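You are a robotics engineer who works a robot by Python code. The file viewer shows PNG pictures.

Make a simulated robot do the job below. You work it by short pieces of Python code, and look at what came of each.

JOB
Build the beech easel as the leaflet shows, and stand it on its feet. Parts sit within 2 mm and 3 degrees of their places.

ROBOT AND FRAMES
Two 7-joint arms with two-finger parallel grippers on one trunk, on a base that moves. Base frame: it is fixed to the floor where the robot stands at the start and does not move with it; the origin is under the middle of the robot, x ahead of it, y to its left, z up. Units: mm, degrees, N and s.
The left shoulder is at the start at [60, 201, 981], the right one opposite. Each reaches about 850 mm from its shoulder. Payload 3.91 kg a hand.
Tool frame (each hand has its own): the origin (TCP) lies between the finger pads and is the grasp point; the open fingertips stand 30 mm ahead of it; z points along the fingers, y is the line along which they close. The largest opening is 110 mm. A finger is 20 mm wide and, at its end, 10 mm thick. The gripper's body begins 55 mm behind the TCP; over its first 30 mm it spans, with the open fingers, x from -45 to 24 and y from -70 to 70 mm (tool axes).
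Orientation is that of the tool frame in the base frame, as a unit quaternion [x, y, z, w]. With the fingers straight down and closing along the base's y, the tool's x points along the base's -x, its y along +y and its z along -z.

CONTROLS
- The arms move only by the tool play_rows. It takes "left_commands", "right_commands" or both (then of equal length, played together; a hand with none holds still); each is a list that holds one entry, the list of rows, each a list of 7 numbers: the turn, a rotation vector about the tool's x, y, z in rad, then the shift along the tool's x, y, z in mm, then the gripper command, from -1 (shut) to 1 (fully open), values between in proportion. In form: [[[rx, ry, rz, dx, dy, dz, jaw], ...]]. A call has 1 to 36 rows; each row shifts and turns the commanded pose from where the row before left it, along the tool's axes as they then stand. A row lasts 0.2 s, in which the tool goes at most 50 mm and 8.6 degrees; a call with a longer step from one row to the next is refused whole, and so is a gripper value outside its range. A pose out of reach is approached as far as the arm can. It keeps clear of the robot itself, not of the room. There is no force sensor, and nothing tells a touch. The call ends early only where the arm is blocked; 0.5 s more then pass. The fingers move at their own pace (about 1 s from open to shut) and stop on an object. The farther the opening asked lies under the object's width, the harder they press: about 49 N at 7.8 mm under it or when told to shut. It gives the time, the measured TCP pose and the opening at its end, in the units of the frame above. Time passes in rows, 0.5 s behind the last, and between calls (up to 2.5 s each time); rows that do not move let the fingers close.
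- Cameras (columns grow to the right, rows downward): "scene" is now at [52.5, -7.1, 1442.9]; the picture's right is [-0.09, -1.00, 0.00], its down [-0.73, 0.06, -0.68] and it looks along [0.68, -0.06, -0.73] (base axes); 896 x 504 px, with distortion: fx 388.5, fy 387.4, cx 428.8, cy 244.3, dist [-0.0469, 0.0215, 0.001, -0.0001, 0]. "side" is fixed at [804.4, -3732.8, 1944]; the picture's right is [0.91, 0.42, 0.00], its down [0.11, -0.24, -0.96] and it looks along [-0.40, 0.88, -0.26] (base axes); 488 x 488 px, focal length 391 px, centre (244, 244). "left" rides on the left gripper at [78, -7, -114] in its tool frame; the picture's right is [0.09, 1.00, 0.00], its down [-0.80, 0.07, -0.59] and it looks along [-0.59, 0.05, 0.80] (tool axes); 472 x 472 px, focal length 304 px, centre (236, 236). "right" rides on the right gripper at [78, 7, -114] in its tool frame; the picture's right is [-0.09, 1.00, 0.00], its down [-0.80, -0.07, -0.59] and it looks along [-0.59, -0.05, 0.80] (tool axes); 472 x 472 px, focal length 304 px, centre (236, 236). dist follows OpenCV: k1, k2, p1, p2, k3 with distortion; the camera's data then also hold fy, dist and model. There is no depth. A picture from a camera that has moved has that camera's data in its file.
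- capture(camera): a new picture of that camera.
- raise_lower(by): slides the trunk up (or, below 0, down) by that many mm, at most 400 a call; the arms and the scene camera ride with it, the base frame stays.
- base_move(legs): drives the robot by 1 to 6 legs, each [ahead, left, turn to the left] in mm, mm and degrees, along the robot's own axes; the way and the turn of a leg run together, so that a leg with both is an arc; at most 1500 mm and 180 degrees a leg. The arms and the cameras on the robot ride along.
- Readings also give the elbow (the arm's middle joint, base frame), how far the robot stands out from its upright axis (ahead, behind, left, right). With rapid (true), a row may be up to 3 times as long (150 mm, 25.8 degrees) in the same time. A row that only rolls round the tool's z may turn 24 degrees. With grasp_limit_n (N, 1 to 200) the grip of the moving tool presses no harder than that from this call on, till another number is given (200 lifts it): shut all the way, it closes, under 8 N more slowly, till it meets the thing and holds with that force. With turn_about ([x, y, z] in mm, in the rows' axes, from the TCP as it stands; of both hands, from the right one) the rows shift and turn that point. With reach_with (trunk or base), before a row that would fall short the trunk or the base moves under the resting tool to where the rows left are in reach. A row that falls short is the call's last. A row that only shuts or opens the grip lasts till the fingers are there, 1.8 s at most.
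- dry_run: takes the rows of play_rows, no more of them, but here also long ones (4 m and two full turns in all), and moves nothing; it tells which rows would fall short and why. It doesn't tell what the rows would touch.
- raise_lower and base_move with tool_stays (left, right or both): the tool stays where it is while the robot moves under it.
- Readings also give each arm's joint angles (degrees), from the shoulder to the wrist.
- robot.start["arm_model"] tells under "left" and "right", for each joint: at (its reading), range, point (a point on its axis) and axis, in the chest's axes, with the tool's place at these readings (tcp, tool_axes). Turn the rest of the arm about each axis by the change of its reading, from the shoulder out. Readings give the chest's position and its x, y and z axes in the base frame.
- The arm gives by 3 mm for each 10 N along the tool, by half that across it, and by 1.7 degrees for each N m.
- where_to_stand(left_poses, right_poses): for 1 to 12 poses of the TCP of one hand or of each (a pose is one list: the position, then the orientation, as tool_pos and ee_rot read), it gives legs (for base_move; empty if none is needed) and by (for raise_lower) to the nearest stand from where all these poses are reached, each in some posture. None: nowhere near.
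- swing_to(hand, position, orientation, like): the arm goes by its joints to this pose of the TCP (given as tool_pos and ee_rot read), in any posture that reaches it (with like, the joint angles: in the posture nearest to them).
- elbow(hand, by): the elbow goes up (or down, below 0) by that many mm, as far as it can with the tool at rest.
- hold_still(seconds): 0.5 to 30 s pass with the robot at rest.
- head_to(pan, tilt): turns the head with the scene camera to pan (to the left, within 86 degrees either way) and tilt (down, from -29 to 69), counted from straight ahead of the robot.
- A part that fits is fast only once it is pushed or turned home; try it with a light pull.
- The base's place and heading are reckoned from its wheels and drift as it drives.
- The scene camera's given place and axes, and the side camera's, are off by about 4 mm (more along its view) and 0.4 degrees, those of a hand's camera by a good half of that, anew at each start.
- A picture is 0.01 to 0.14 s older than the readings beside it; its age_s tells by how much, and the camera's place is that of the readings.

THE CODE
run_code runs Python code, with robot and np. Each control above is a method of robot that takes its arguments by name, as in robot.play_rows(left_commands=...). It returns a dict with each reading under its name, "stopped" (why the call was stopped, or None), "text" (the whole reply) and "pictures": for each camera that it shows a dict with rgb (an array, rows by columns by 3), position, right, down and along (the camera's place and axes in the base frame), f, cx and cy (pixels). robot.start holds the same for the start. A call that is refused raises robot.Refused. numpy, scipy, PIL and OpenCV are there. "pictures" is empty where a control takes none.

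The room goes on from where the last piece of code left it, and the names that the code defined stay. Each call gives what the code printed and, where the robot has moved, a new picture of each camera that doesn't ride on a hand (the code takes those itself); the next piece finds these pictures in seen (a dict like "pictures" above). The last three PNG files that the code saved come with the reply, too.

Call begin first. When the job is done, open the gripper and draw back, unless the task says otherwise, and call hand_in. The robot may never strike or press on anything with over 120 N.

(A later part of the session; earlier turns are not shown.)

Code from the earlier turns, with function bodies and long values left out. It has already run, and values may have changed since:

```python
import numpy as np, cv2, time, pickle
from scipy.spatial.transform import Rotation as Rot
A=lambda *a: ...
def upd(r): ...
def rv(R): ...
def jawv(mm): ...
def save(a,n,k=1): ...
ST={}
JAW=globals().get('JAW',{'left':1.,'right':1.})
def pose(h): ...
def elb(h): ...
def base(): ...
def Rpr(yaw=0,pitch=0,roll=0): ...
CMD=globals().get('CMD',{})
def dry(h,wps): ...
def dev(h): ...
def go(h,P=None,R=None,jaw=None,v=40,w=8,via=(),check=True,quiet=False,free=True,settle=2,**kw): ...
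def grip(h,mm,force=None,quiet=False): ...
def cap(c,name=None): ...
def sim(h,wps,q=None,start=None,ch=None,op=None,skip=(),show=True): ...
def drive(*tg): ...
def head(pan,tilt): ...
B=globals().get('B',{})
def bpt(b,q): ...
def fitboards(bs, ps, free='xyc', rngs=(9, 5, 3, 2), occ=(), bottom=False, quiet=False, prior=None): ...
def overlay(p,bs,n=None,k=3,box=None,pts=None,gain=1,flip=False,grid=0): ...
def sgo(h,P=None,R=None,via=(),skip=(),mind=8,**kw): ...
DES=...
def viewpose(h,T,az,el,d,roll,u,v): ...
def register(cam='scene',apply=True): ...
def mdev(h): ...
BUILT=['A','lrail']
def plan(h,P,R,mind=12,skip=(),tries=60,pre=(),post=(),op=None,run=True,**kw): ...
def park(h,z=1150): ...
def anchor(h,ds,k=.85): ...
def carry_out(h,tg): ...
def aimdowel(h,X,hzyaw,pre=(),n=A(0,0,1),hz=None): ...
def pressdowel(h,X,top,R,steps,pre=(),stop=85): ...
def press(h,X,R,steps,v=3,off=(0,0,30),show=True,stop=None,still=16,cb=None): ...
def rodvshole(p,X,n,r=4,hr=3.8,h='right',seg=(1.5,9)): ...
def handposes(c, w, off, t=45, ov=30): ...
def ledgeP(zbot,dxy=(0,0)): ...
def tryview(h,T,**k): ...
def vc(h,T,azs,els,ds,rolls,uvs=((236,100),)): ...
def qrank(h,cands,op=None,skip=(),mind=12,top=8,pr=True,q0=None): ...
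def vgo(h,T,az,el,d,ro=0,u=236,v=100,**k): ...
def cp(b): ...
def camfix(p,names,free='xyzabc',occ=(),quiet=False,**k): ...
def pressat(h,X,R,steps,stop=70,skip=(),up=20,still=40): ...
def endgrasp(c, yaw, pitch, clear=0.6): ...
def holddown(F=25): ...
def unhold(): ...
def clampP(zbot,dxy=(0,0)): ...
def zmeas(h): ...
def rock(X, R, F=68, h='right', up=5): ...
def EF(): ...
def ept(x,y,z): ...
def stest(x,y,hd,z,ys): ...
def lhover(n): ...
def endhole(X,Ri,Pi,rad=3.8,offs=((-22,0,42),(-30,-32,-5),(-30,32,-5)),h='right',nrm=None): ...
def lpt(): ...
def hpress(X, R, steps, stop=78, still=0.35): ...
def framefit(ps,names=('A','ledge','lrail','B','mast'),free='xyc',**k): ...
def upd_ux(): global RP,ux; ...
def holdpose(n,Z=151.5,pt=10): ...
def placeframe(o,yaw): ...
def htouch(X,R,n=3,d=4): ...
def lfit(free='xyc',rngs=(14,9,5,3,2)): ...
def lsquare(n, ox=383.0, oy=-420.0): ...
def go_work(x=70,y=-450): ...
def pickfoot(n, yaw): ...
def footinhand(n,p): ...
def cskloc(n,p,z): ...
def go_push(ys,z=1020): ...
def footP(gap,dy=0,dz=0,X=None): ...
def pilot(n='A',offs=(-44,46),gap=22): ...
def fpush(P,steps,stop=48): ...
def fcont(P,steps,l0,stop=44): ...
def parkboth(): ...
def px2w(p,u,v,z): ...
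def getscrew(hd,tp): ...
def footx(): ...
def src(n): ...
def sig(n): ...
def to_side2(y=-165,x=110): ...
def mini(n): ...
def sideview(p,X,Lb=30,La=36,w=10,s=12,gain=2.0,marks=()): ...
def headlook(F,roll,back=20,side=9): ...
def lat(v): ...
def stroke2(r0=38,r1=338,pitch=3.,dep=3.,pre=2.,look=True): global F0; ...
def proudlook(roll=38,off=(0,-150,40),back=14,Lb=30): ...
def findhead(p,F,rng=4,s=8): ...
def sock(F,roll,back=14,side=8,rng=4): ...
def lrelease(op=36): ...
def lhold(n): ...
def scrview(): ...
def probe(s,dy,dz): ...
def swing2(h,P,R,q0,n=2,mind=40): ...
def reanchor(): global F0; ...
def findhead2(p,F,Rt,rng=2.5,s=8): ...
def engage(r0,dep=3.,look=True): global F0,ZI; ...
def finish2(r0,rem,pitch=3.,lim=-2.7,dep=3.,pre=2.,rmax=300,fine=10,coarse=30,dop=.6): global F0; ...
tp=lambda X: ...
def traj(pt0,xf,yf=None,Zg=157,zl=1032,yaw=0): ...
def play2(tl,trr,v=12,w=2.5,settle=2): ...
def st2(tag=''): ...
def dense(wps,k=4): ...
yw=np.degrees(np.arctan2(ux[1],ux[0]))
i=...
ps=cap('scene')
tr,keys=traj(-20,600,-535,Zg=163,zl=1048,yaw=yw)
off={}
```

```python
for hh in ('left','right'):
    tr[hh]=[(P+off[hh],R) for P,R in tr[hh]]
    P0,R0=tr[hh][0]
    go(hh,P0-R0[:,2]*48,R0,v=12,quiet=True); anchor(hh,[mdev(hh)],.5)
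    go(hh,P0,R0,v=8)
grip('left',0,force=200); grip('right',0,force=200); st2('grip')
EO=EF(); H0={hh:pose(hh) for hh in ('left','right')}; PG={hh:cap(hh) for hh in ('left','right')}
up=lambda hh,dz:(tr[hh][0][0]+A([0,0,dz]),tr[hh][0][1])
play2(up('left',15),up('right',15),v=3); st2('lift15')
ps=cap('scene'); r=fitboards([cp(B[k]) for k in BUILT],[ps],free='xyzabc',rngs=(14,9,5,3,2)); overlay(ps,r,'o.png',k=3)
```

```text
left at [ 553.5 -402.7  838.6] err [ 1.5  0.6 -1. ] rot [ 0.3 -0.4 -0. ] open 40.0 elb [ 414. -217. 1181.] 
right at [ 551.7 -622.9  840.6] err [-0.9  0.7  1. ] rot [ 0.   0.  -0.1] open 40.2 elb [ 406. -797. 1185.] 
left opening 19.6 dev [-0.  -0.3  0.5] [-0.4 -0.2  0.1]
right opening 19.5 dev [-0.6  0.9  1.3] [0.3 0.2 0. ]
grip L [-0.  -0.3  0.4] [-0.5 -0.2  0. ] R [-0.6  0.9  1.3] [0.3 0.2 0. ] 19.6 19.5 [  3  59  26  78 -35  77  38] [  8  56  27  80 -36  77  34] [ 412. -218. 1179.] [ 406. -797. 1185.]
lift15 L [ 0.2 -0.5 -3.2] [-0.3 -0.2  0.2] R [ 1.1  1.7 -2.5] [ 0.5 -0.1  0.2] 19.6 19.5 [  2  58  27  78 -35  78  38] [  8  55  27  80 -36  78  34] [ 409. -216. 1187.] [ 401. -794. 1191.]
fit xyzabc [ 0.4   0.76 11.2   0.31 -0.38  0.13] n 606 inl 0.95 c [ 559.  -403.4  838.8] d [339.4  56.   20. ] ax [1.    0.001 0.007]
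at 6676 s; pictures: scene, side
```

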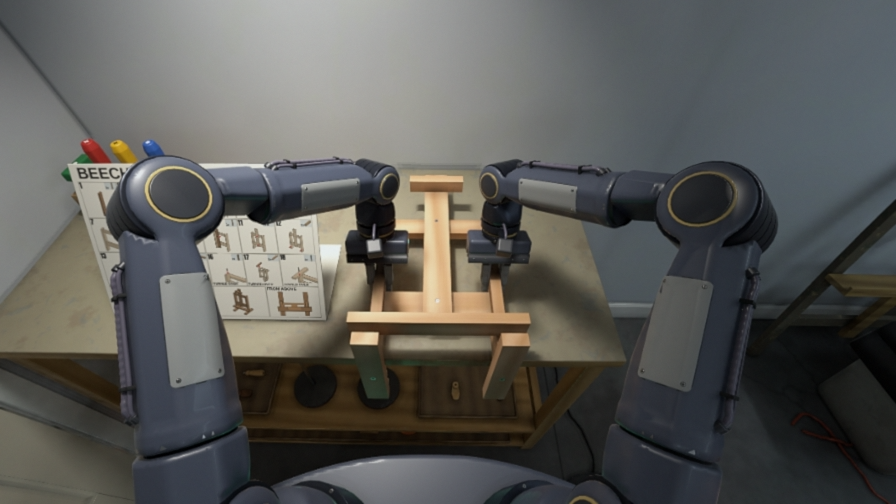

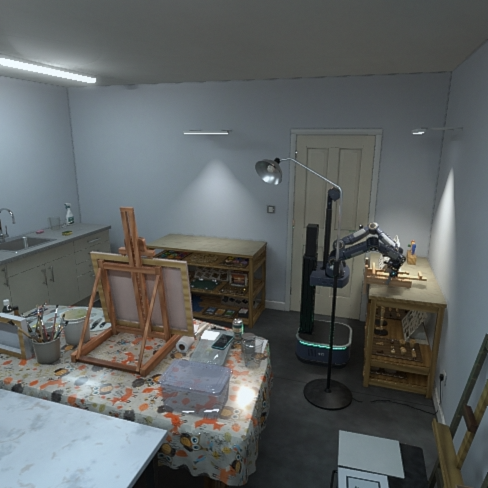

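```python
def setheld():
    # easel pose from the two commanded hand poses
    o0,R0=EO; Ps=[];Rs=[]
    for hh in ('left','right'):
        P,R=pose(hh); D=R@H0[hh][1].T; Rs.append(D); Ps.append(P-D@(H0[hh][0]-o0))
    D=Rot.from_matrix(Rs).mean().as_matrix(); o=np.mean([pose(hh)[0]-D@(H0[hh][0]-o0) for hh in ('left','right')],0); Rm=D@R0
    for k in BUILT: B[k]={'c':o+Rm@DES[k]['c'],'R':Rm@DES[k]['R'],'d':DES[k]['d'].copy()}
def lowest():
    return min(bpt(B[k],[a*118.8,b*20,c*10])[2] for k in ('f1','f2') for a in (-1,1) for b in (-1,1) for c in (-1,1))
def chk(save_=False):
    setheld(); ps=cap('scene'); r=fitboards([cp(B[k]) for k in BUILT],[ps],free='xyzabc',rngs=(9,5,3,2))
    if save_: overlay(ps,r,'o.png',k=2)
    print('   lowest %.1f'%lowest()); return r
for i in (1,2):
    play2(tr['left'][i],tr['right'][i],v=8); st2('up')
chk()
for i in (3,4,5):
    play2(tr['left'][i],tr['right'][i],v=8,w=1.5); st2(str(keys[i][1]))
r=chk(True)
save(np.hstack([np.vstack([PG[hh]['rgb'][:290],cap(hh)['rgb'][:290]]) for hh in ('left','right')]),'h.png')
```

```text
up L [-0.5  0.1 -0.2] [-0.2 -0.3  0.1] R [0.9 1.4 0.2] [ 0.6 -0.2  0.1] 19.6 19.5 [  2  53  29  77 -33  84  38] [  7  50  28  79 -33  84  33] [ 396. -213. 1206.] [ 386. -794. 1215.]
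up L [-0.3 -0.8  0.8] [-0.2 -0.3  0.1] R [-0.5  0.  -0.1] [ 0.6 -0.2  0.1] 19.6 19.5 [ -1  48  30  73 -30  92  37] [  6  45  31  75 -30  92  33] [ 381. -217. 1231.] [ 367. -796. 1232.]
fit xyzabc [ 0.33  0.51 -1.    0.02 -0.19 -0.  ] n 697 inl 0.96 c [ 558.3 -404.5  951.7] d [339.4  56.   20. ] ax [ 1.    -0.001  0.007]
   lowest 832.0
10 L [ 0.4  0.6 -0.2] [-0.2 -0.3  0.2] R [ 1.3  0.8 -0.4] [0.6 0.1 0.2] 19.6 19.5 [ -2  42  31  77 -32  86  39] [  5  39  32  80 -33  86  34] [ 350. -210. 1258.] [ 340. -800. 1259.]
20 L [ 0.4 -0.7  0. ] [-0.1 -0.2 -0.1] R [0.1 0.3 1. ] [0.7 0.3 0.2] 19.6 19.5 [ -2  37  33  82 -37  80  42] [  5  32  33  84 -35  79  35] [ 328. -202. 1273.] [ 307. -805. 1283.]
30 L [-0.  -0.4 -0.8] [-0.1 -0.4 -0.1] R [-0.3  1.5  1. ] [0.8 0.1 0.3] 19.6 19.5 [ -3  32  33  86 -41  74  44] [  5  26  33  89 -38  72  36] [ 301. -199. 1293.] [ 282. -812. 1300.]
fit xyzabc [-0.81  0.87 -0.15  0.01 -0.19  0.07] n 620 inl 0.93 c [ 579.  -410.2 1035.3] d [339.4  56.   20. ] ax [ 0.864 -0.002  0.504]
   lowest 835.7
at 6686 s; pictures: scene, side, o.png, h.png
```

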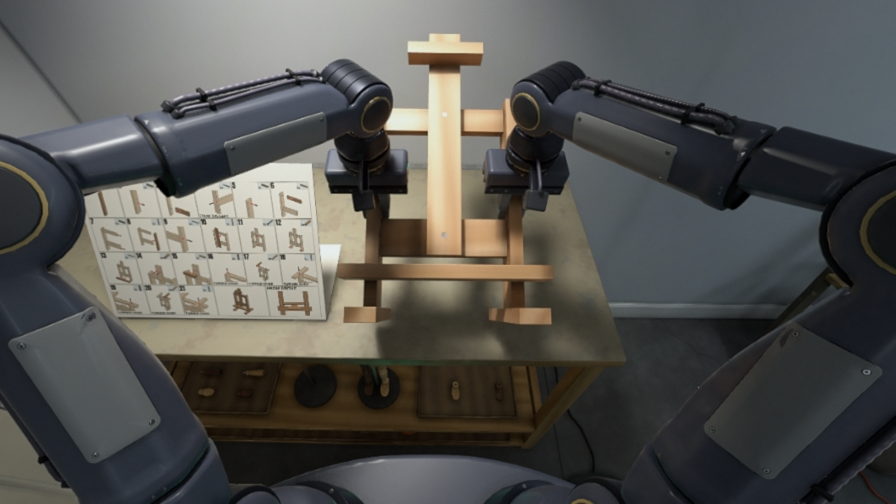

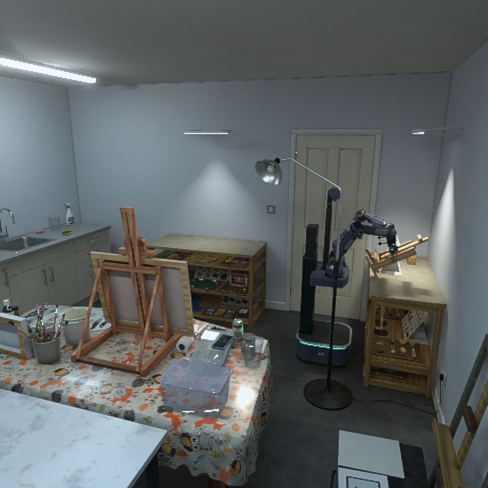

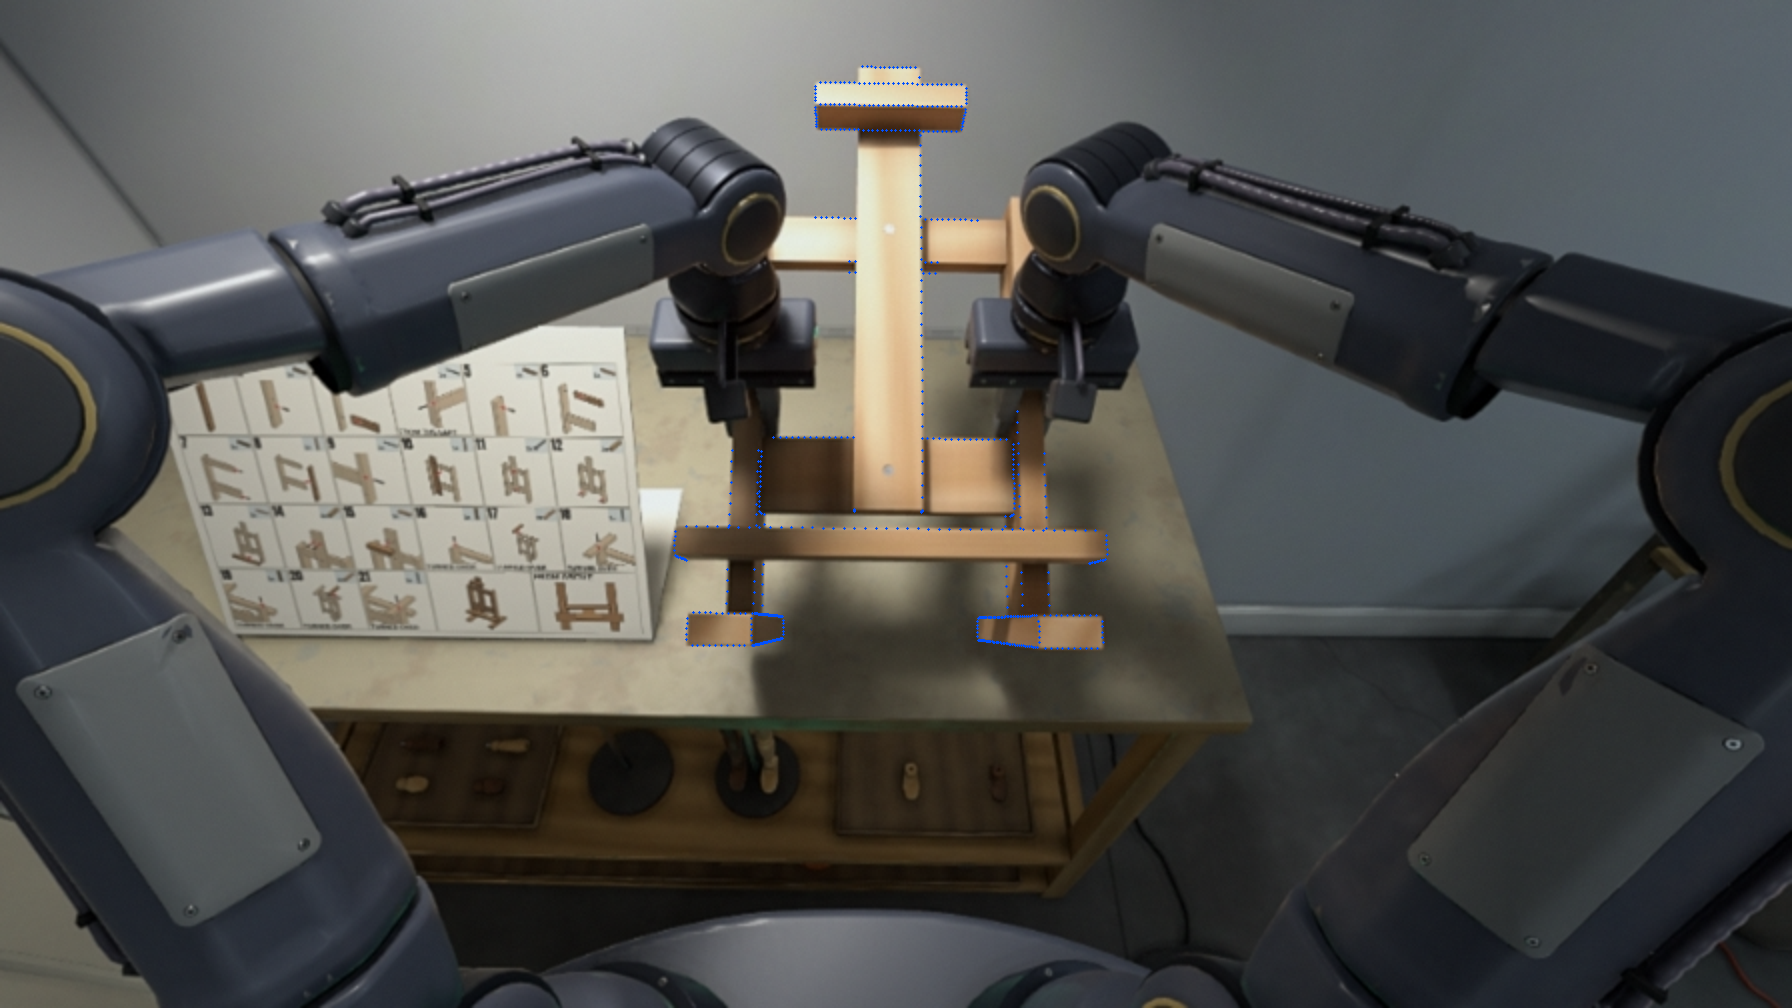

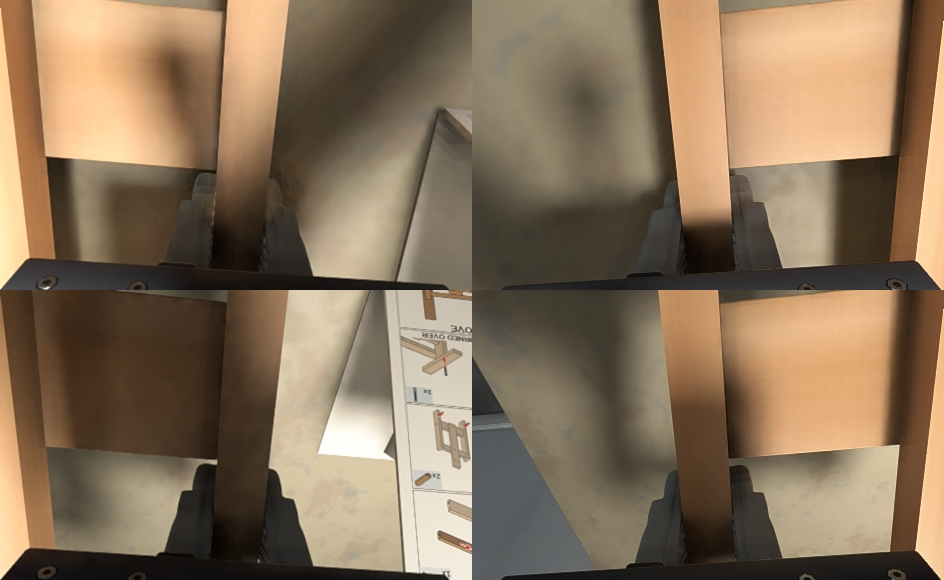

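```python
for i in (6,7,8,9):
    play2(tr['left'][i],tr['right'][i],v=8,w=1.5); st2(str(keys[i][1])); setheld(); print('   lowest %.1f'%lowest())
r=chk(True)
print([bpt(r[BUILT.index(k)],[a*118.8,0,10]).round(1) for k in ('f1','f2') for a in (-1,1)])
save(np.hstack([np.vstack([PG[hh]['rgb'][:290],cap(hh)['rgb'][:290]]) for hh in ('left','right')]),'h.png')
```

```text
45 L [-0.8 -0.4  0.8] [-0.1 -0.4  0.1] R [-0.   0.4 -0.2] [0.7 0.1 0.6] 19.6 19.5 [ -5  26  31  96 -51  59  54] [  6  20  31  99 -46  55  42] [ 270. -198. 1307.] [ 242. -814. 1316.]
   lowest 824.4
60 L [ 0.1  0.4 -0.6] [ 0.  -0.1 -0.2] R [-0.8  1.7  0.3] [0.6 0.3 0.6] 19.6 19.5 [ -9  23  26 105 -69  47  70] [  4  15  27 109 -63  39  58] [ 256. -203. 1320.] [ 217. -812. 1324.]
   lowest 822.0
75 L [-0.4 -0.3  0.9] [ 0.1 -0.1 -0.2] R [-1.7 -0.1  0.6] [0.5 0.3 0.7] 19.6 19.5 [-14  22  21 114 -98  43  98] [   1   14   21  118 -100   31   93] [ 249. -212. 1323.] [ 210. -807. 1329.]
   lowest 836.2
90 L [-0.7 -1.4 -1.1] [ 0.4 -0.  -0. ] R [-0.3 -1.1  1. ] [0.5 0.3 0.9] 19.6 19.5 [ -14   27   20  120 -128   53  124] [   6   17   24  126 -141   41  128] [ 273. -221. 1313.] [ 230. -814. 1320.]
   lowest 862.7
fit xyzabc [-1.43  0.62 -0.66  0.05 -0.29 -0.13] n 523 inl 0.98 c [ 610.8 -426.4 1054.3] d [339.4  56.   20. ] ax [-0.002 -0.01   1.   ]
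   lowest 862.7
[array([ 730.1, -423.7,  864.9]), array([ 492.5, -425.2,  864.4]), array([ 731.5, -642.9,  862.6]), array([ 493.9, -644.5,  862.1])]
at 6696 s; pictures: scene, side, o.png, h.png
```

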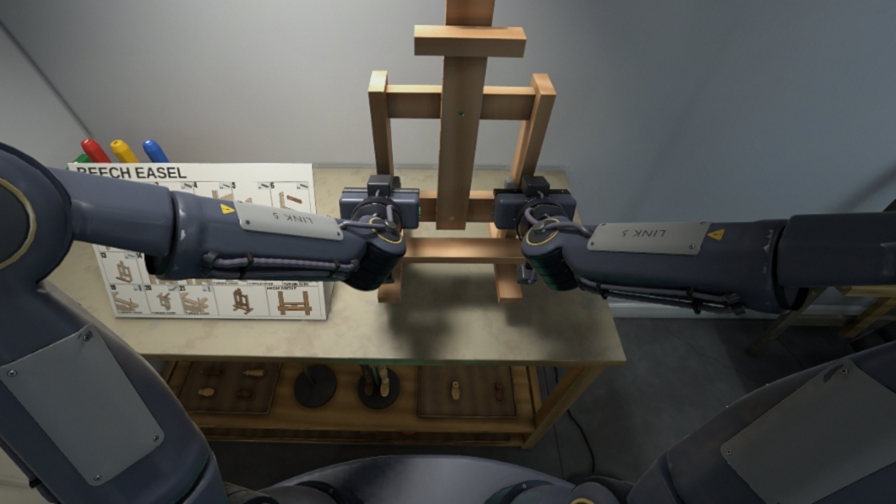

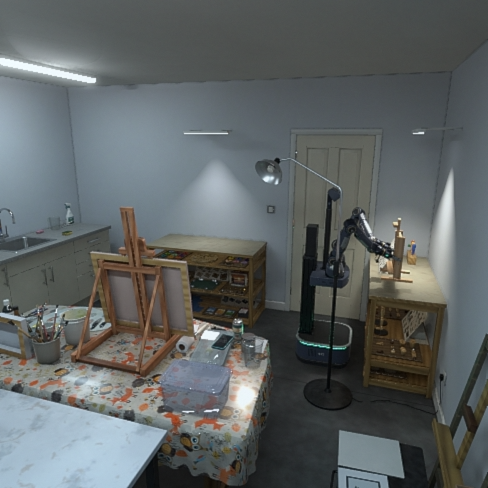

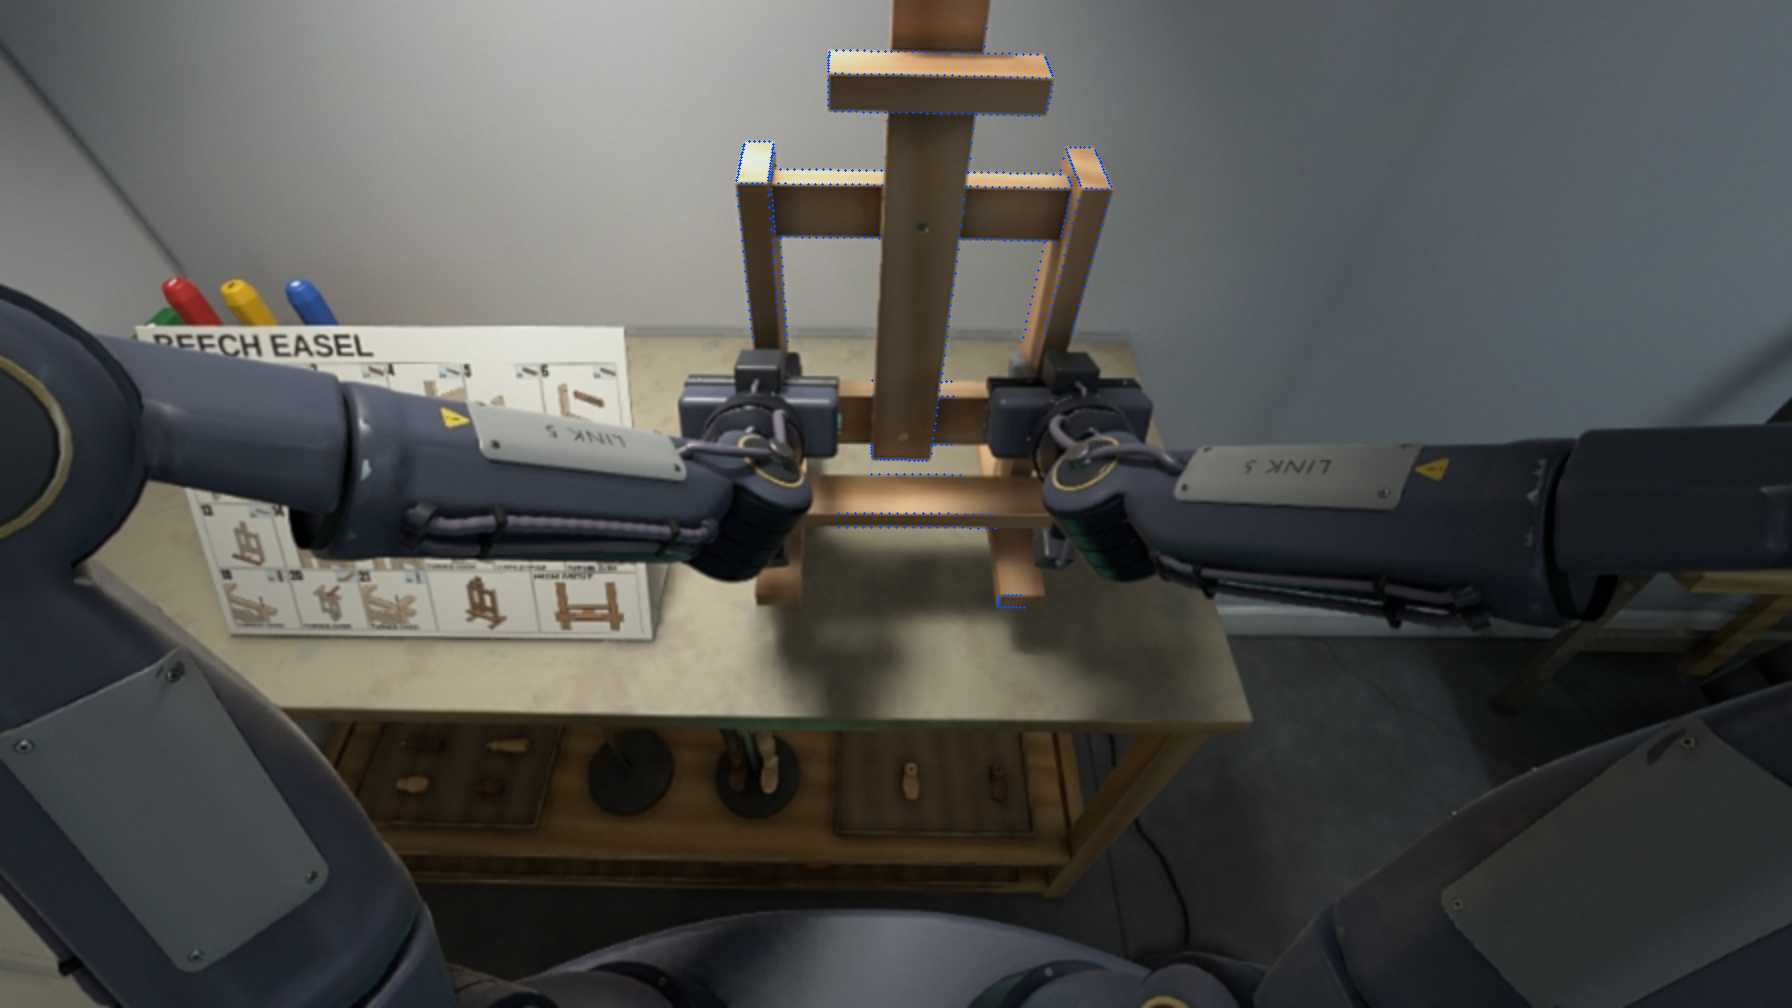

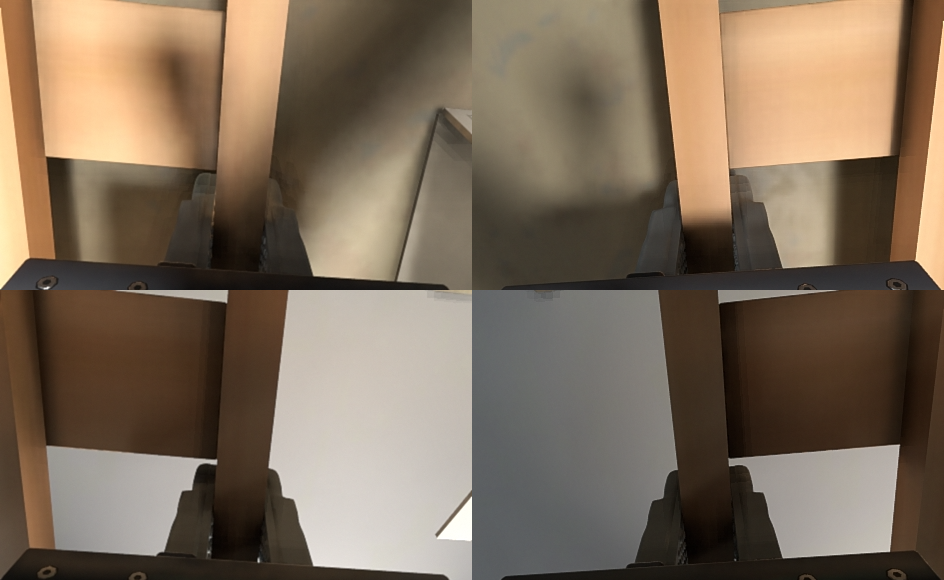

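```python
T90={hh:(CMD[hh][0].copy(),CMD[hh][1].copy()) for hh in ('left','right')}; HZ={'left':64.8,'right':62.6}
dn=lambda hh,g:(T90[hh][0]+A([0,0,-HZ[hh]+g]),T90[hh][1])
play2(dn('left',8),dn('right',8),v=5); st2('8'); setheld(); print(lowest())
for g in (3,0,-2):
    play2(dn('left',g),dn('right',g),v=1); st2(str(g)); setheld(); print('   lowest %.1f'%lowest())
```

```text
8 L [ 0.9 -2.5  1.7] [ 0.1 -0.1  0.1] R [-0.6 -1.3 -1.1] [0.3 0.2 0.9] 19.6 19.5 [ -12   35   19  123 -138   59  133] [   9   27   24  128 -152   50  136] [ 316. -232. 1293.] [ 278. -817. 1295.]
808.0282232999839
3 L [ 0.  -0.9  1.5] [-0.  -0.1 -0.1] R [ 0.7 -1.8  0.7] [0.2 0.2 0.8] 19.6 19.5 [ -11   36   19  123 -139   60  134] [   9   28   24  128 -152   51  136] [ 319. -235. 1288.] [ 285. -822. 1293.]
   lowest 804.2
0 L [-0.8 -1.2  1.8] [ 0.1 -0.1 -0.2] R [-0.7 -0.3  0.5] [0.2 0.4 0.8] 19.6 19.5 [ -11   37   19  123 -139   60  135] [   9   28   24  128 -153   52  137] [ 323. -234. 1286.] [ 288. -819. 1290.]
   lowest 800.9
-2 L [-0.6 -2.   2.2] [-0.1 -0.1 -0.1] R [-0.4  0.8  1.8] [0.1 0.3 1. ] 19.6 19.5 [ -11   37   19  123 -139   60  135] [   9   28   24  128 -153   52  137] [ 324. -234. 1287.] [ 287. -820. 1290.]
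   lowest 800.1
at 6702 s; pictures: scene, side
```

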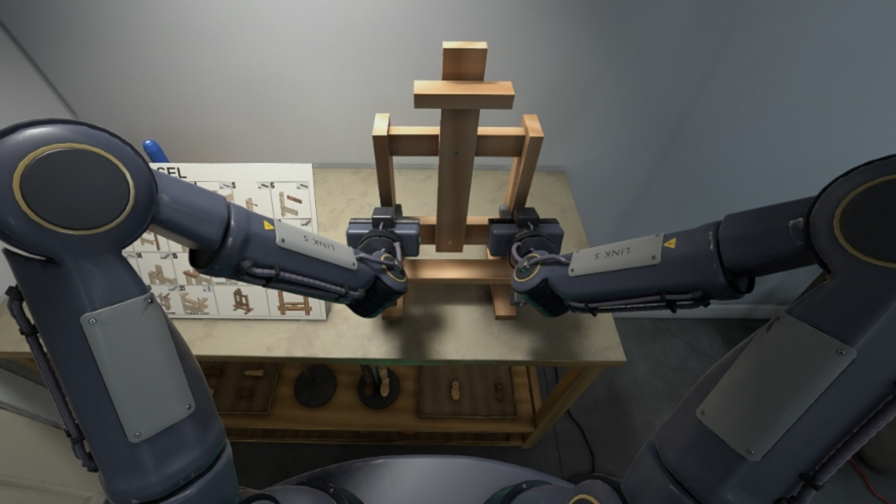

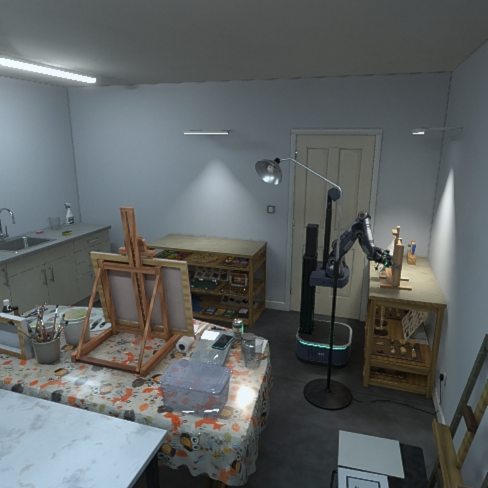

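```python
play2(dn('left',-4),dn('right',-4),v=1); st2('-4'); setheld(); print('   lowest %.1f'%lowest())
play2(dn('left',-3),dn('right',-3),v=1)
back={hh:(CMD[hh][0]-CMD[hh][1][:,2]*75+A([0,0,6]),CMD[hh][1].copy()) for hh in ('left','right')}
for hh in back: t_=dry(hh,[back[hh]])['text']; print(t_[:200]); assert 'every row is in reach' in t_
JAW['left']=JAW['right']=jawv(40)
play2(CMD['left'],CMD['right'],settle=7); st2('open'); assert min(ST['left_opening'],ST['right_opening'])>36
setheld()
mid={hh:(CMD[hh][0]+A([0,0,4])-CMD[hh][1][:,2]*6,CMD[hh][1].copy()) for hh in back}
play2(mid['left'],mid['right'],v=3,settle=0)
play2(back['left'],back['right'],v=6); st2('back')
```

```text
-4 L [-0.5 -1.9  3.7] [-0.1 -0.2  0. ] R [-0.3  0.9  3.7] [ 0.  -0.   0.8] 19.6 19.5 [ -11   37   19  123 -140   60  135] [   9   29   24  128 -153   52  137] [ 324. -233. 1286.] [ 291. -819. 1288.]
   lowest 800.1
every row is in reach
every row is in reach
open L [-0.8 -0.8  3. ] [-0.1 -0.1  0. ] R [-0.9 -1.7  0.1] [ 0.   0.3 -0.1] 39.5 39.8 [ -11   37   19  123 -140   61  135] [   9   29   23  128 -152   53  136] [ 324. -233. 1286.] [ 292. -819. 1288.]
back L [-1.7 -2.3  3.3] [-0.1 -0.1 -0.2] R [ 0.6 -1.1  1.5] [ 0.   0.3 -0.1] 39.5 39.8 [ -15   27   24  134 -130   64  135] [   7   16   27  140 -144   52  137] [ 273. -224. 1316.] [ 220. -819. 1320.]
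at 6710 s; pictures: scene, side
```

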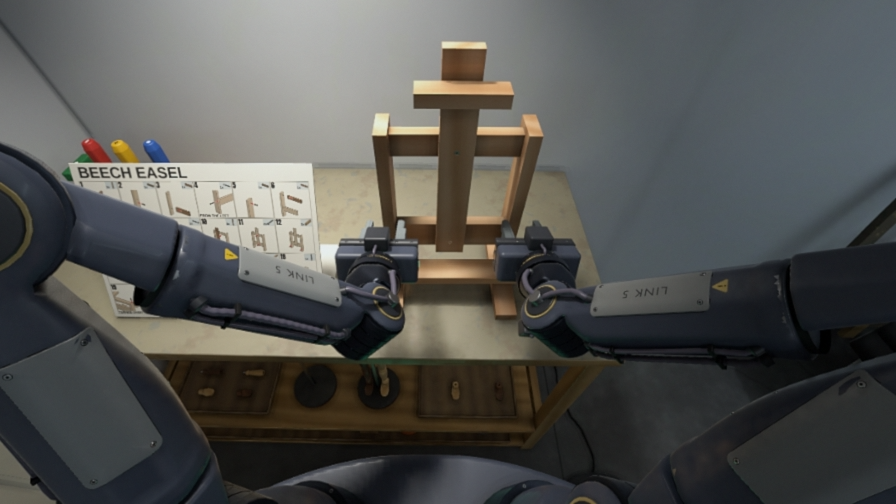

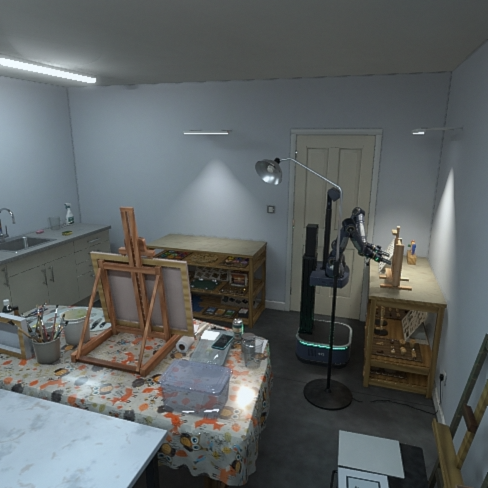

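```python
b0=base()[0]; drive((b0[0]-200,b0[1],0)); 
tl=(CMD['left'][0]+A([60,40,60]),Rpr(0,35)); trr=(CMD['right'][0]+A([60,-40,60]),Rpr(0,35))
print(sim('left',[tl],show=False),sim('right',[trr],show=False))
play2(tl,trr,v=12,w=3); st2()
tl=(CMD['left'][0]+A([-30,70,30]),Rpr(0,5)); trr=(CMD['right'][0]+A([-30,-50,30]),Rpr(0,5))
print(sim('left',[tl],show=False),sim('right',[trr],show=False))
```

```text
base (array([-135.8, -491.9]), np.float64(0.39), 1020.4)
(array([ -8.118,  19.436,  22.268,  99.509, -53.779,  49.654,  52.744]), np.float64(1.2909878438049208e-09), {}) (array([  6.768,  12.564,  23.445, 101.7  , -45.923,  43.901,  36.483]), np.float64(5.7648847668514205e-09), {})
 L [ 0.7 -1.  -0.5] [-0.2 -0.2 -0.1] R [-1.8  0.5 -0.1] [ 0.1 -0.1 -0. ] 39.5 39.8 [ -4  20  27 100 -56  51  54] [ 10  12  27 102 -47  44  37] [  37. -188. 1318.] [  -3. -818. 1326.]
(array([  1.344,  23.217,  26.048,  78.114, -30.452,  85.049,  25.659]), np.float64(8.994874797174213e-10), {}) (array([ 10.525,  20.031,  25.563,  77.491, -29.313,  84.799,  16.014]), np.float64(7.858531387774776e-10), {})
at 6715 s; pictures: scene, side
```

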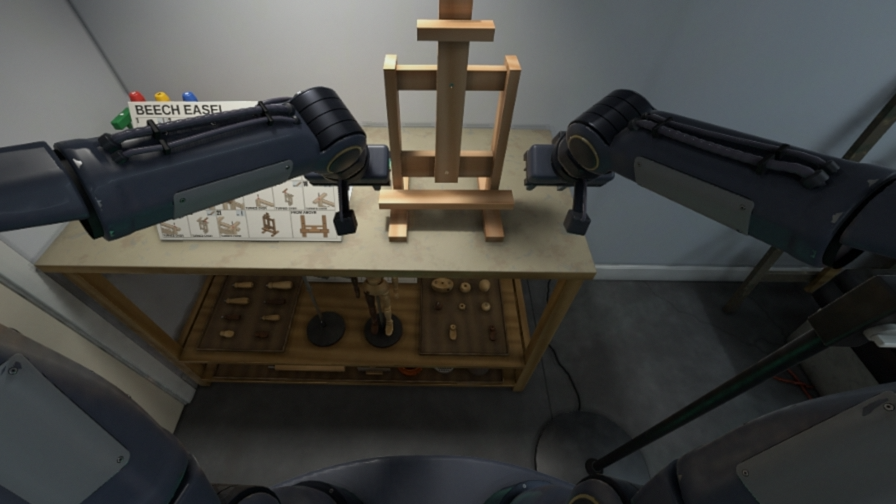

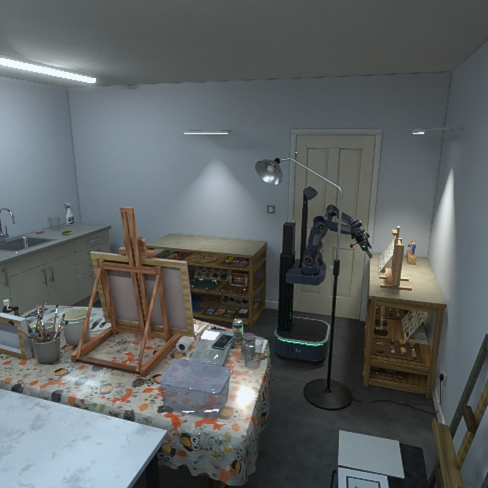

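```python
play2(tl,trr,v=15,w=4); park('right')
P,R=viewpose('left',A([520,-190,860]),5,35,260,0,236,120); _=plan('left',P,R,mind=25); register('left'); pl=cap('left')
head(0,35); ps=cap('scene')
r=fitboards([cp(B[k]) for k in BUILT],[ps],free='xyzabc',rngs=(14,9,5,3,2)); overlay(ps,r,'o.png',k=3)
for k,b_ in zip(BUILT,r): B[k]=b_
save(pl['rgb'][:270],'l.png',3)
```

```text
plan right try 0 {}
right home None [-12.8, -9.3, 9.5, 92.6, -20.9, 94.4, 18.5]
plan left try 0 {}
register n 104 shift [ 5.73 -4.19  0.28] med res 0.34
register n 103 shift [ 0.   -0.12  0.01] med res 0.33
fit xyzabc [ 1.63  0.89  0.24 -0.02 -0.34  0.74] n 845 inl 0.97 c [ 614.5 -426.2  989.2] d [339.4  56.   20. ] ax [-0.004 -0.     1.   ]
at 6724 s; pictures: scene, side, l.png
```

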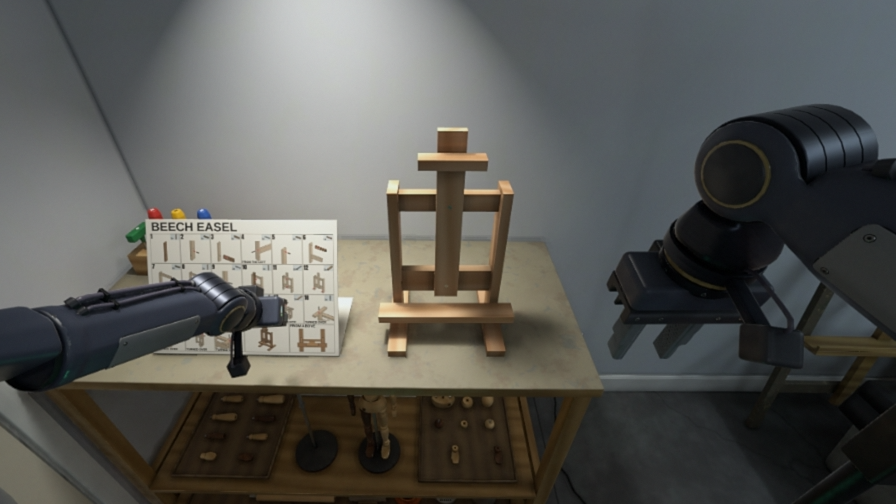

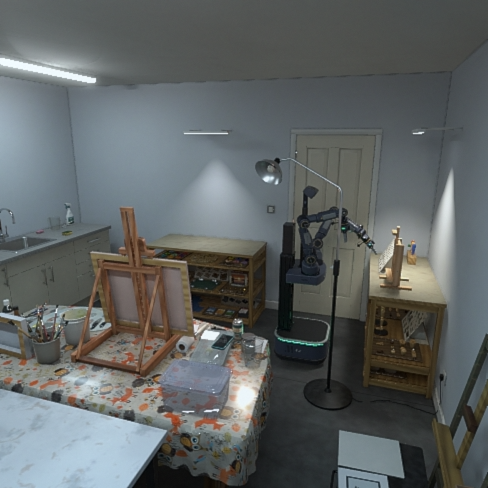

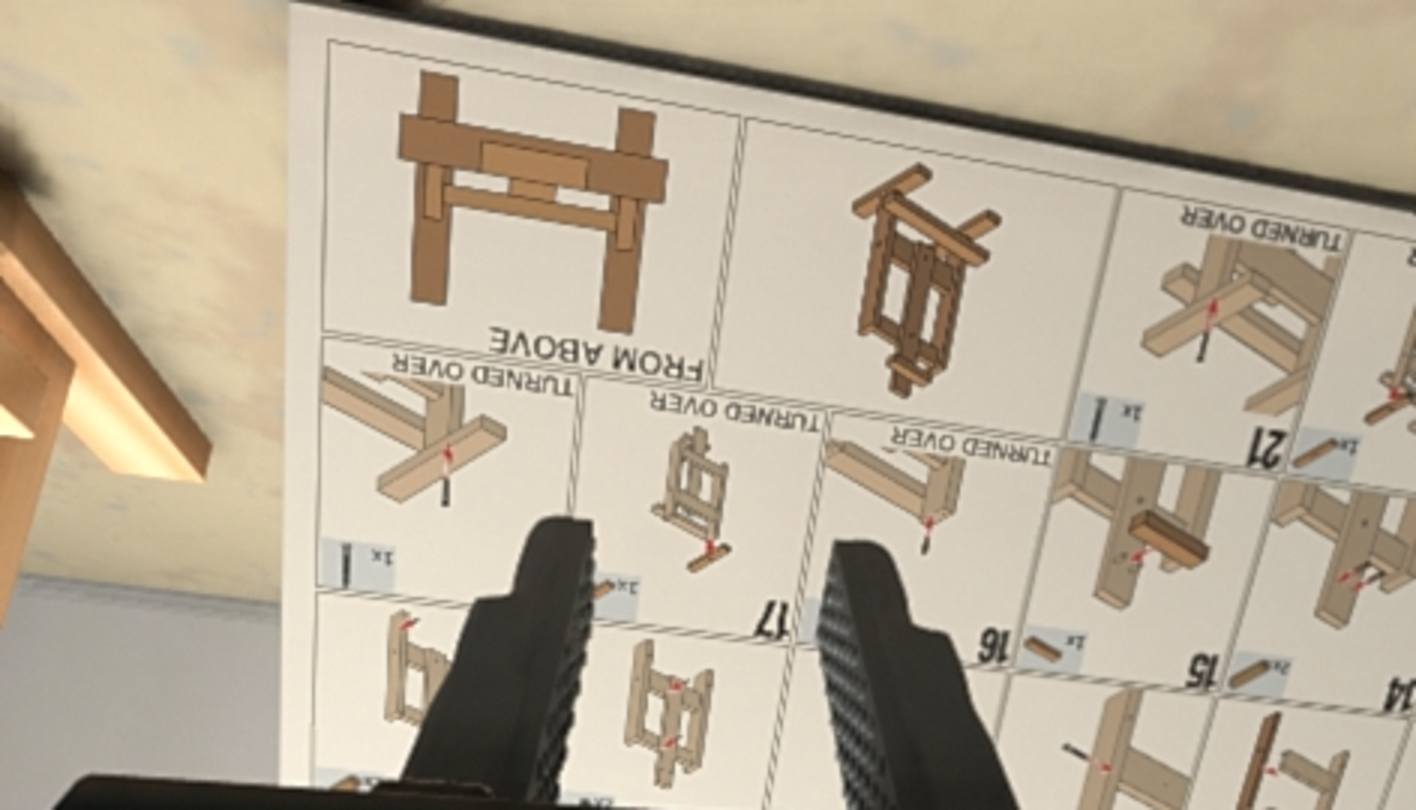

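```python
def est(X,Y,Z):
    Rm=B['A']['R']@DES['A']['R'].T; return B['A']['c']+Rm@(A([X,Y,Z])-DES['A']['c'])
Pl,Rl=CMD['left']; sgo('left',Pl+A([-70,0,70]),Rl,quiet=True,mind=20); park('left')
drive((-20,-490,0)); head(0,38); register(); ps=cap('scene')
r=fitboards([cp(B[k]) for k in BUILT],[ps],free='xyzabc')
for k,b_ in zip(BUILT,r): B[k]=b_
PICS=[ps]
for hh,T_,az,el,d in (('right',est(150,-20,60),50,25,400),('right',est(120,-20,330),55,15,380),('right',est(120,0,70),85,20,400),('left',est(60,-20,330),-45,25,380),('left',est(80,-20,60),-25,25,400)):
    P,R=viewpose(hh,T_,az,el,d,0,236,130)
    try: _=plan(hh,P,R,mind=55); PICS.append(cap(hh))
    except RuntimeError as e: print(hh,az,'skip',str(e)[:100])
    if (hh,az) in (('right',85),): park('right')
print(len(PICS)); save(np.hstack([p['rgb'][:290] for p in PICS[1:4]]),'a.png'); save(np.hstack([p['rgb'][:290] for p in PICS[4:]]) if len(PICS)>4 else PICS[0]['rgb'],'b.png',1.4)
```

```text
plan left try 0 {}
left home None [-10.4, -9.4, 11.0, 92.5, -20.5, 94.2, 17.5]
base (array([ -19.4, -492.2]), np.float64(0.78), 1019.2)
register n 173 shift [-4.67  3.22 -0.32] med res 0.17
register n 167 shift [-0.06  0.09 -0.01] med res 0.17
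fit xyzabc [-3.59  0.39 -0.4   0.   -0.05 -0.3 ] n 863 inl 0.96 c [ 610.9 -425.8  988.8] d [339.4  56.   20. ] ax [-0.005 -0.001  1.   ]
plan right try 0 {}
plan right try 0 {}
plan right try 0 {}
plan right try 0 {}
right home None [-13.5, -9.4, 8.1, 92.4, -20.7, 94.2, 17.7]
plan left try 0 {}
plan left try 0 {}
6
at 6748 s; pictures: scene, side, a.png, b.png
```

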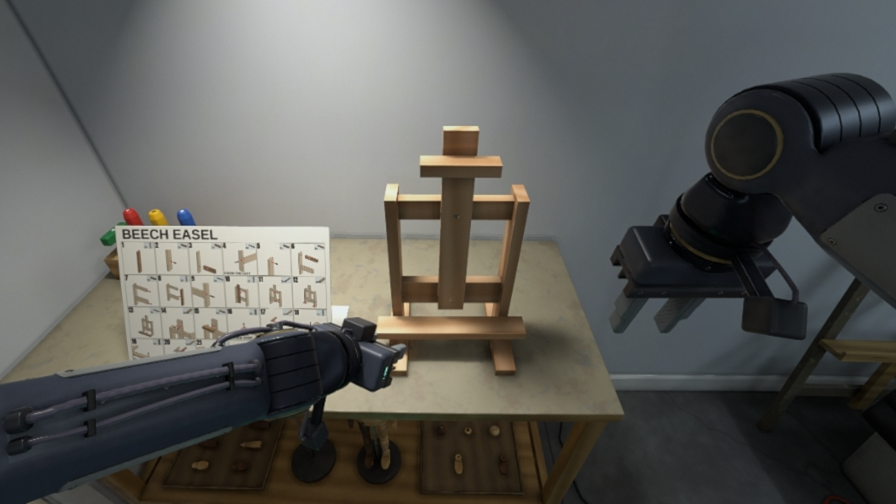

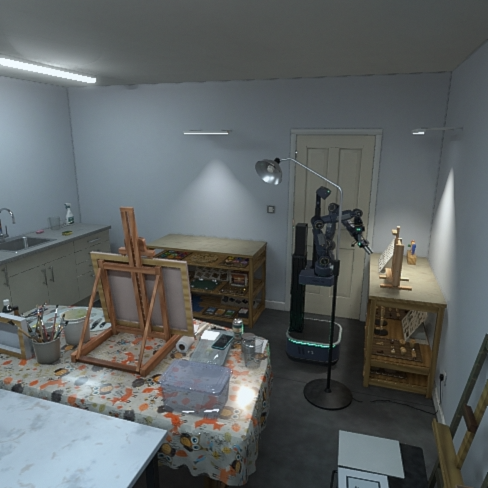

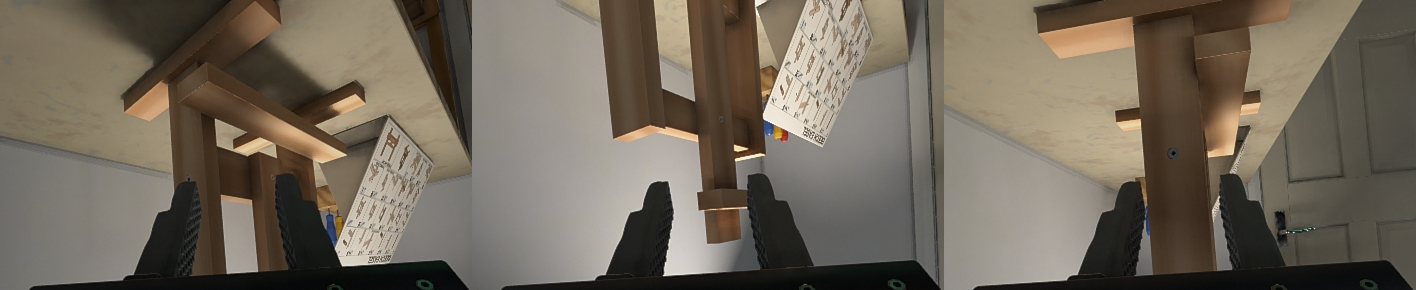

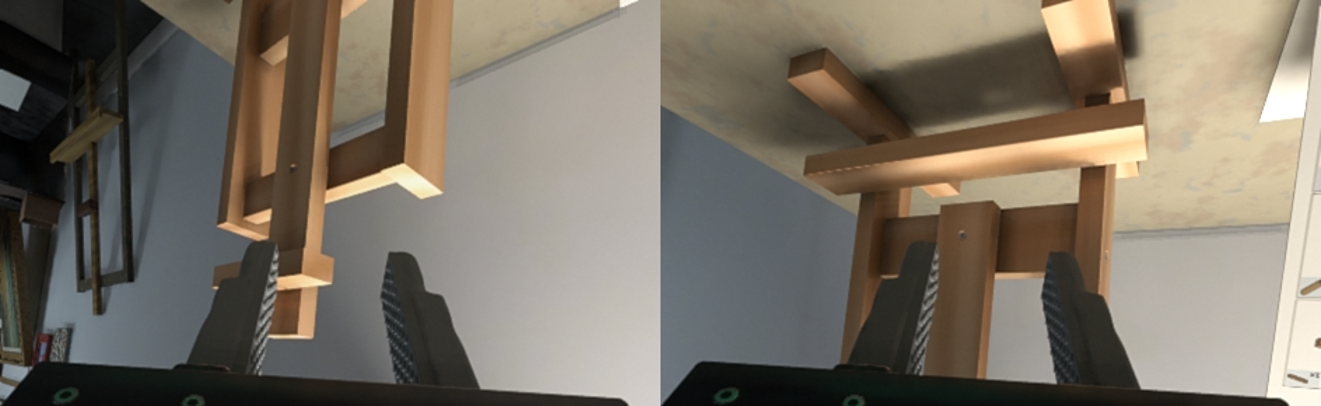

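```python
PF=[camfix(p,BUILT,quiet=True) for p in PICS]
Rm=B['A']['R']@DES['A']['R'].T
for k in BUILT:
    r=fitboards([cp(B[k])],PF,free='xyzabc',rngs=(4,3,2),occ=[B[j] for j in BUILT if j!=k],quiet=True)
    b_=r[0] if isinstance(r,(list,tuple)) else r
    print('%-6s shift'%k,(Rm.T@(b_['c']-B[k]['c'])).round(1),'turn',(Rm.T@rv(b_['R']@B[k]['R'].T)).round(2))
overlay(PF[3],[B[k] for k in BUILT],'o.png',k=3,gain=1.4); overlay(PF[1],[B[k] for k in BUILT],'o2.png',k=3,gain=1.4)
```

```text
A      shift [ 0.  -0.1  0. ] turn [-0.01 -0.01 -0.27]
lrail  shift [-0.2 -0.1  0.4] turn [ 0.9  -0.22 -0.35]
urail  shift [ 0.2 -0.1  0.2] turn [1.9  0.11 0.16]
B      shift [0.  0.1 0.1] turn [0.04 0.04 0.47]
mast   shift [-0.2 -0.1  0.1] turn [-0.04  0.03  0.11]
ledge  shift [-0.7  0.  -0.2] turn [ 0.64 -0.04 -0.08]
clamp  shift [-0.   0.   0.2] turn [ 0.56 -0.15 -0.18]
f1     shift [-0.2  0.3 -0.3] turn [0.01 0.34 0.22]
f2     shift [-0.   0.2 -0.2] turn [-0.07 -0.15  0.1 ]
at 6748 s; pictures: o.png, o2.png
```

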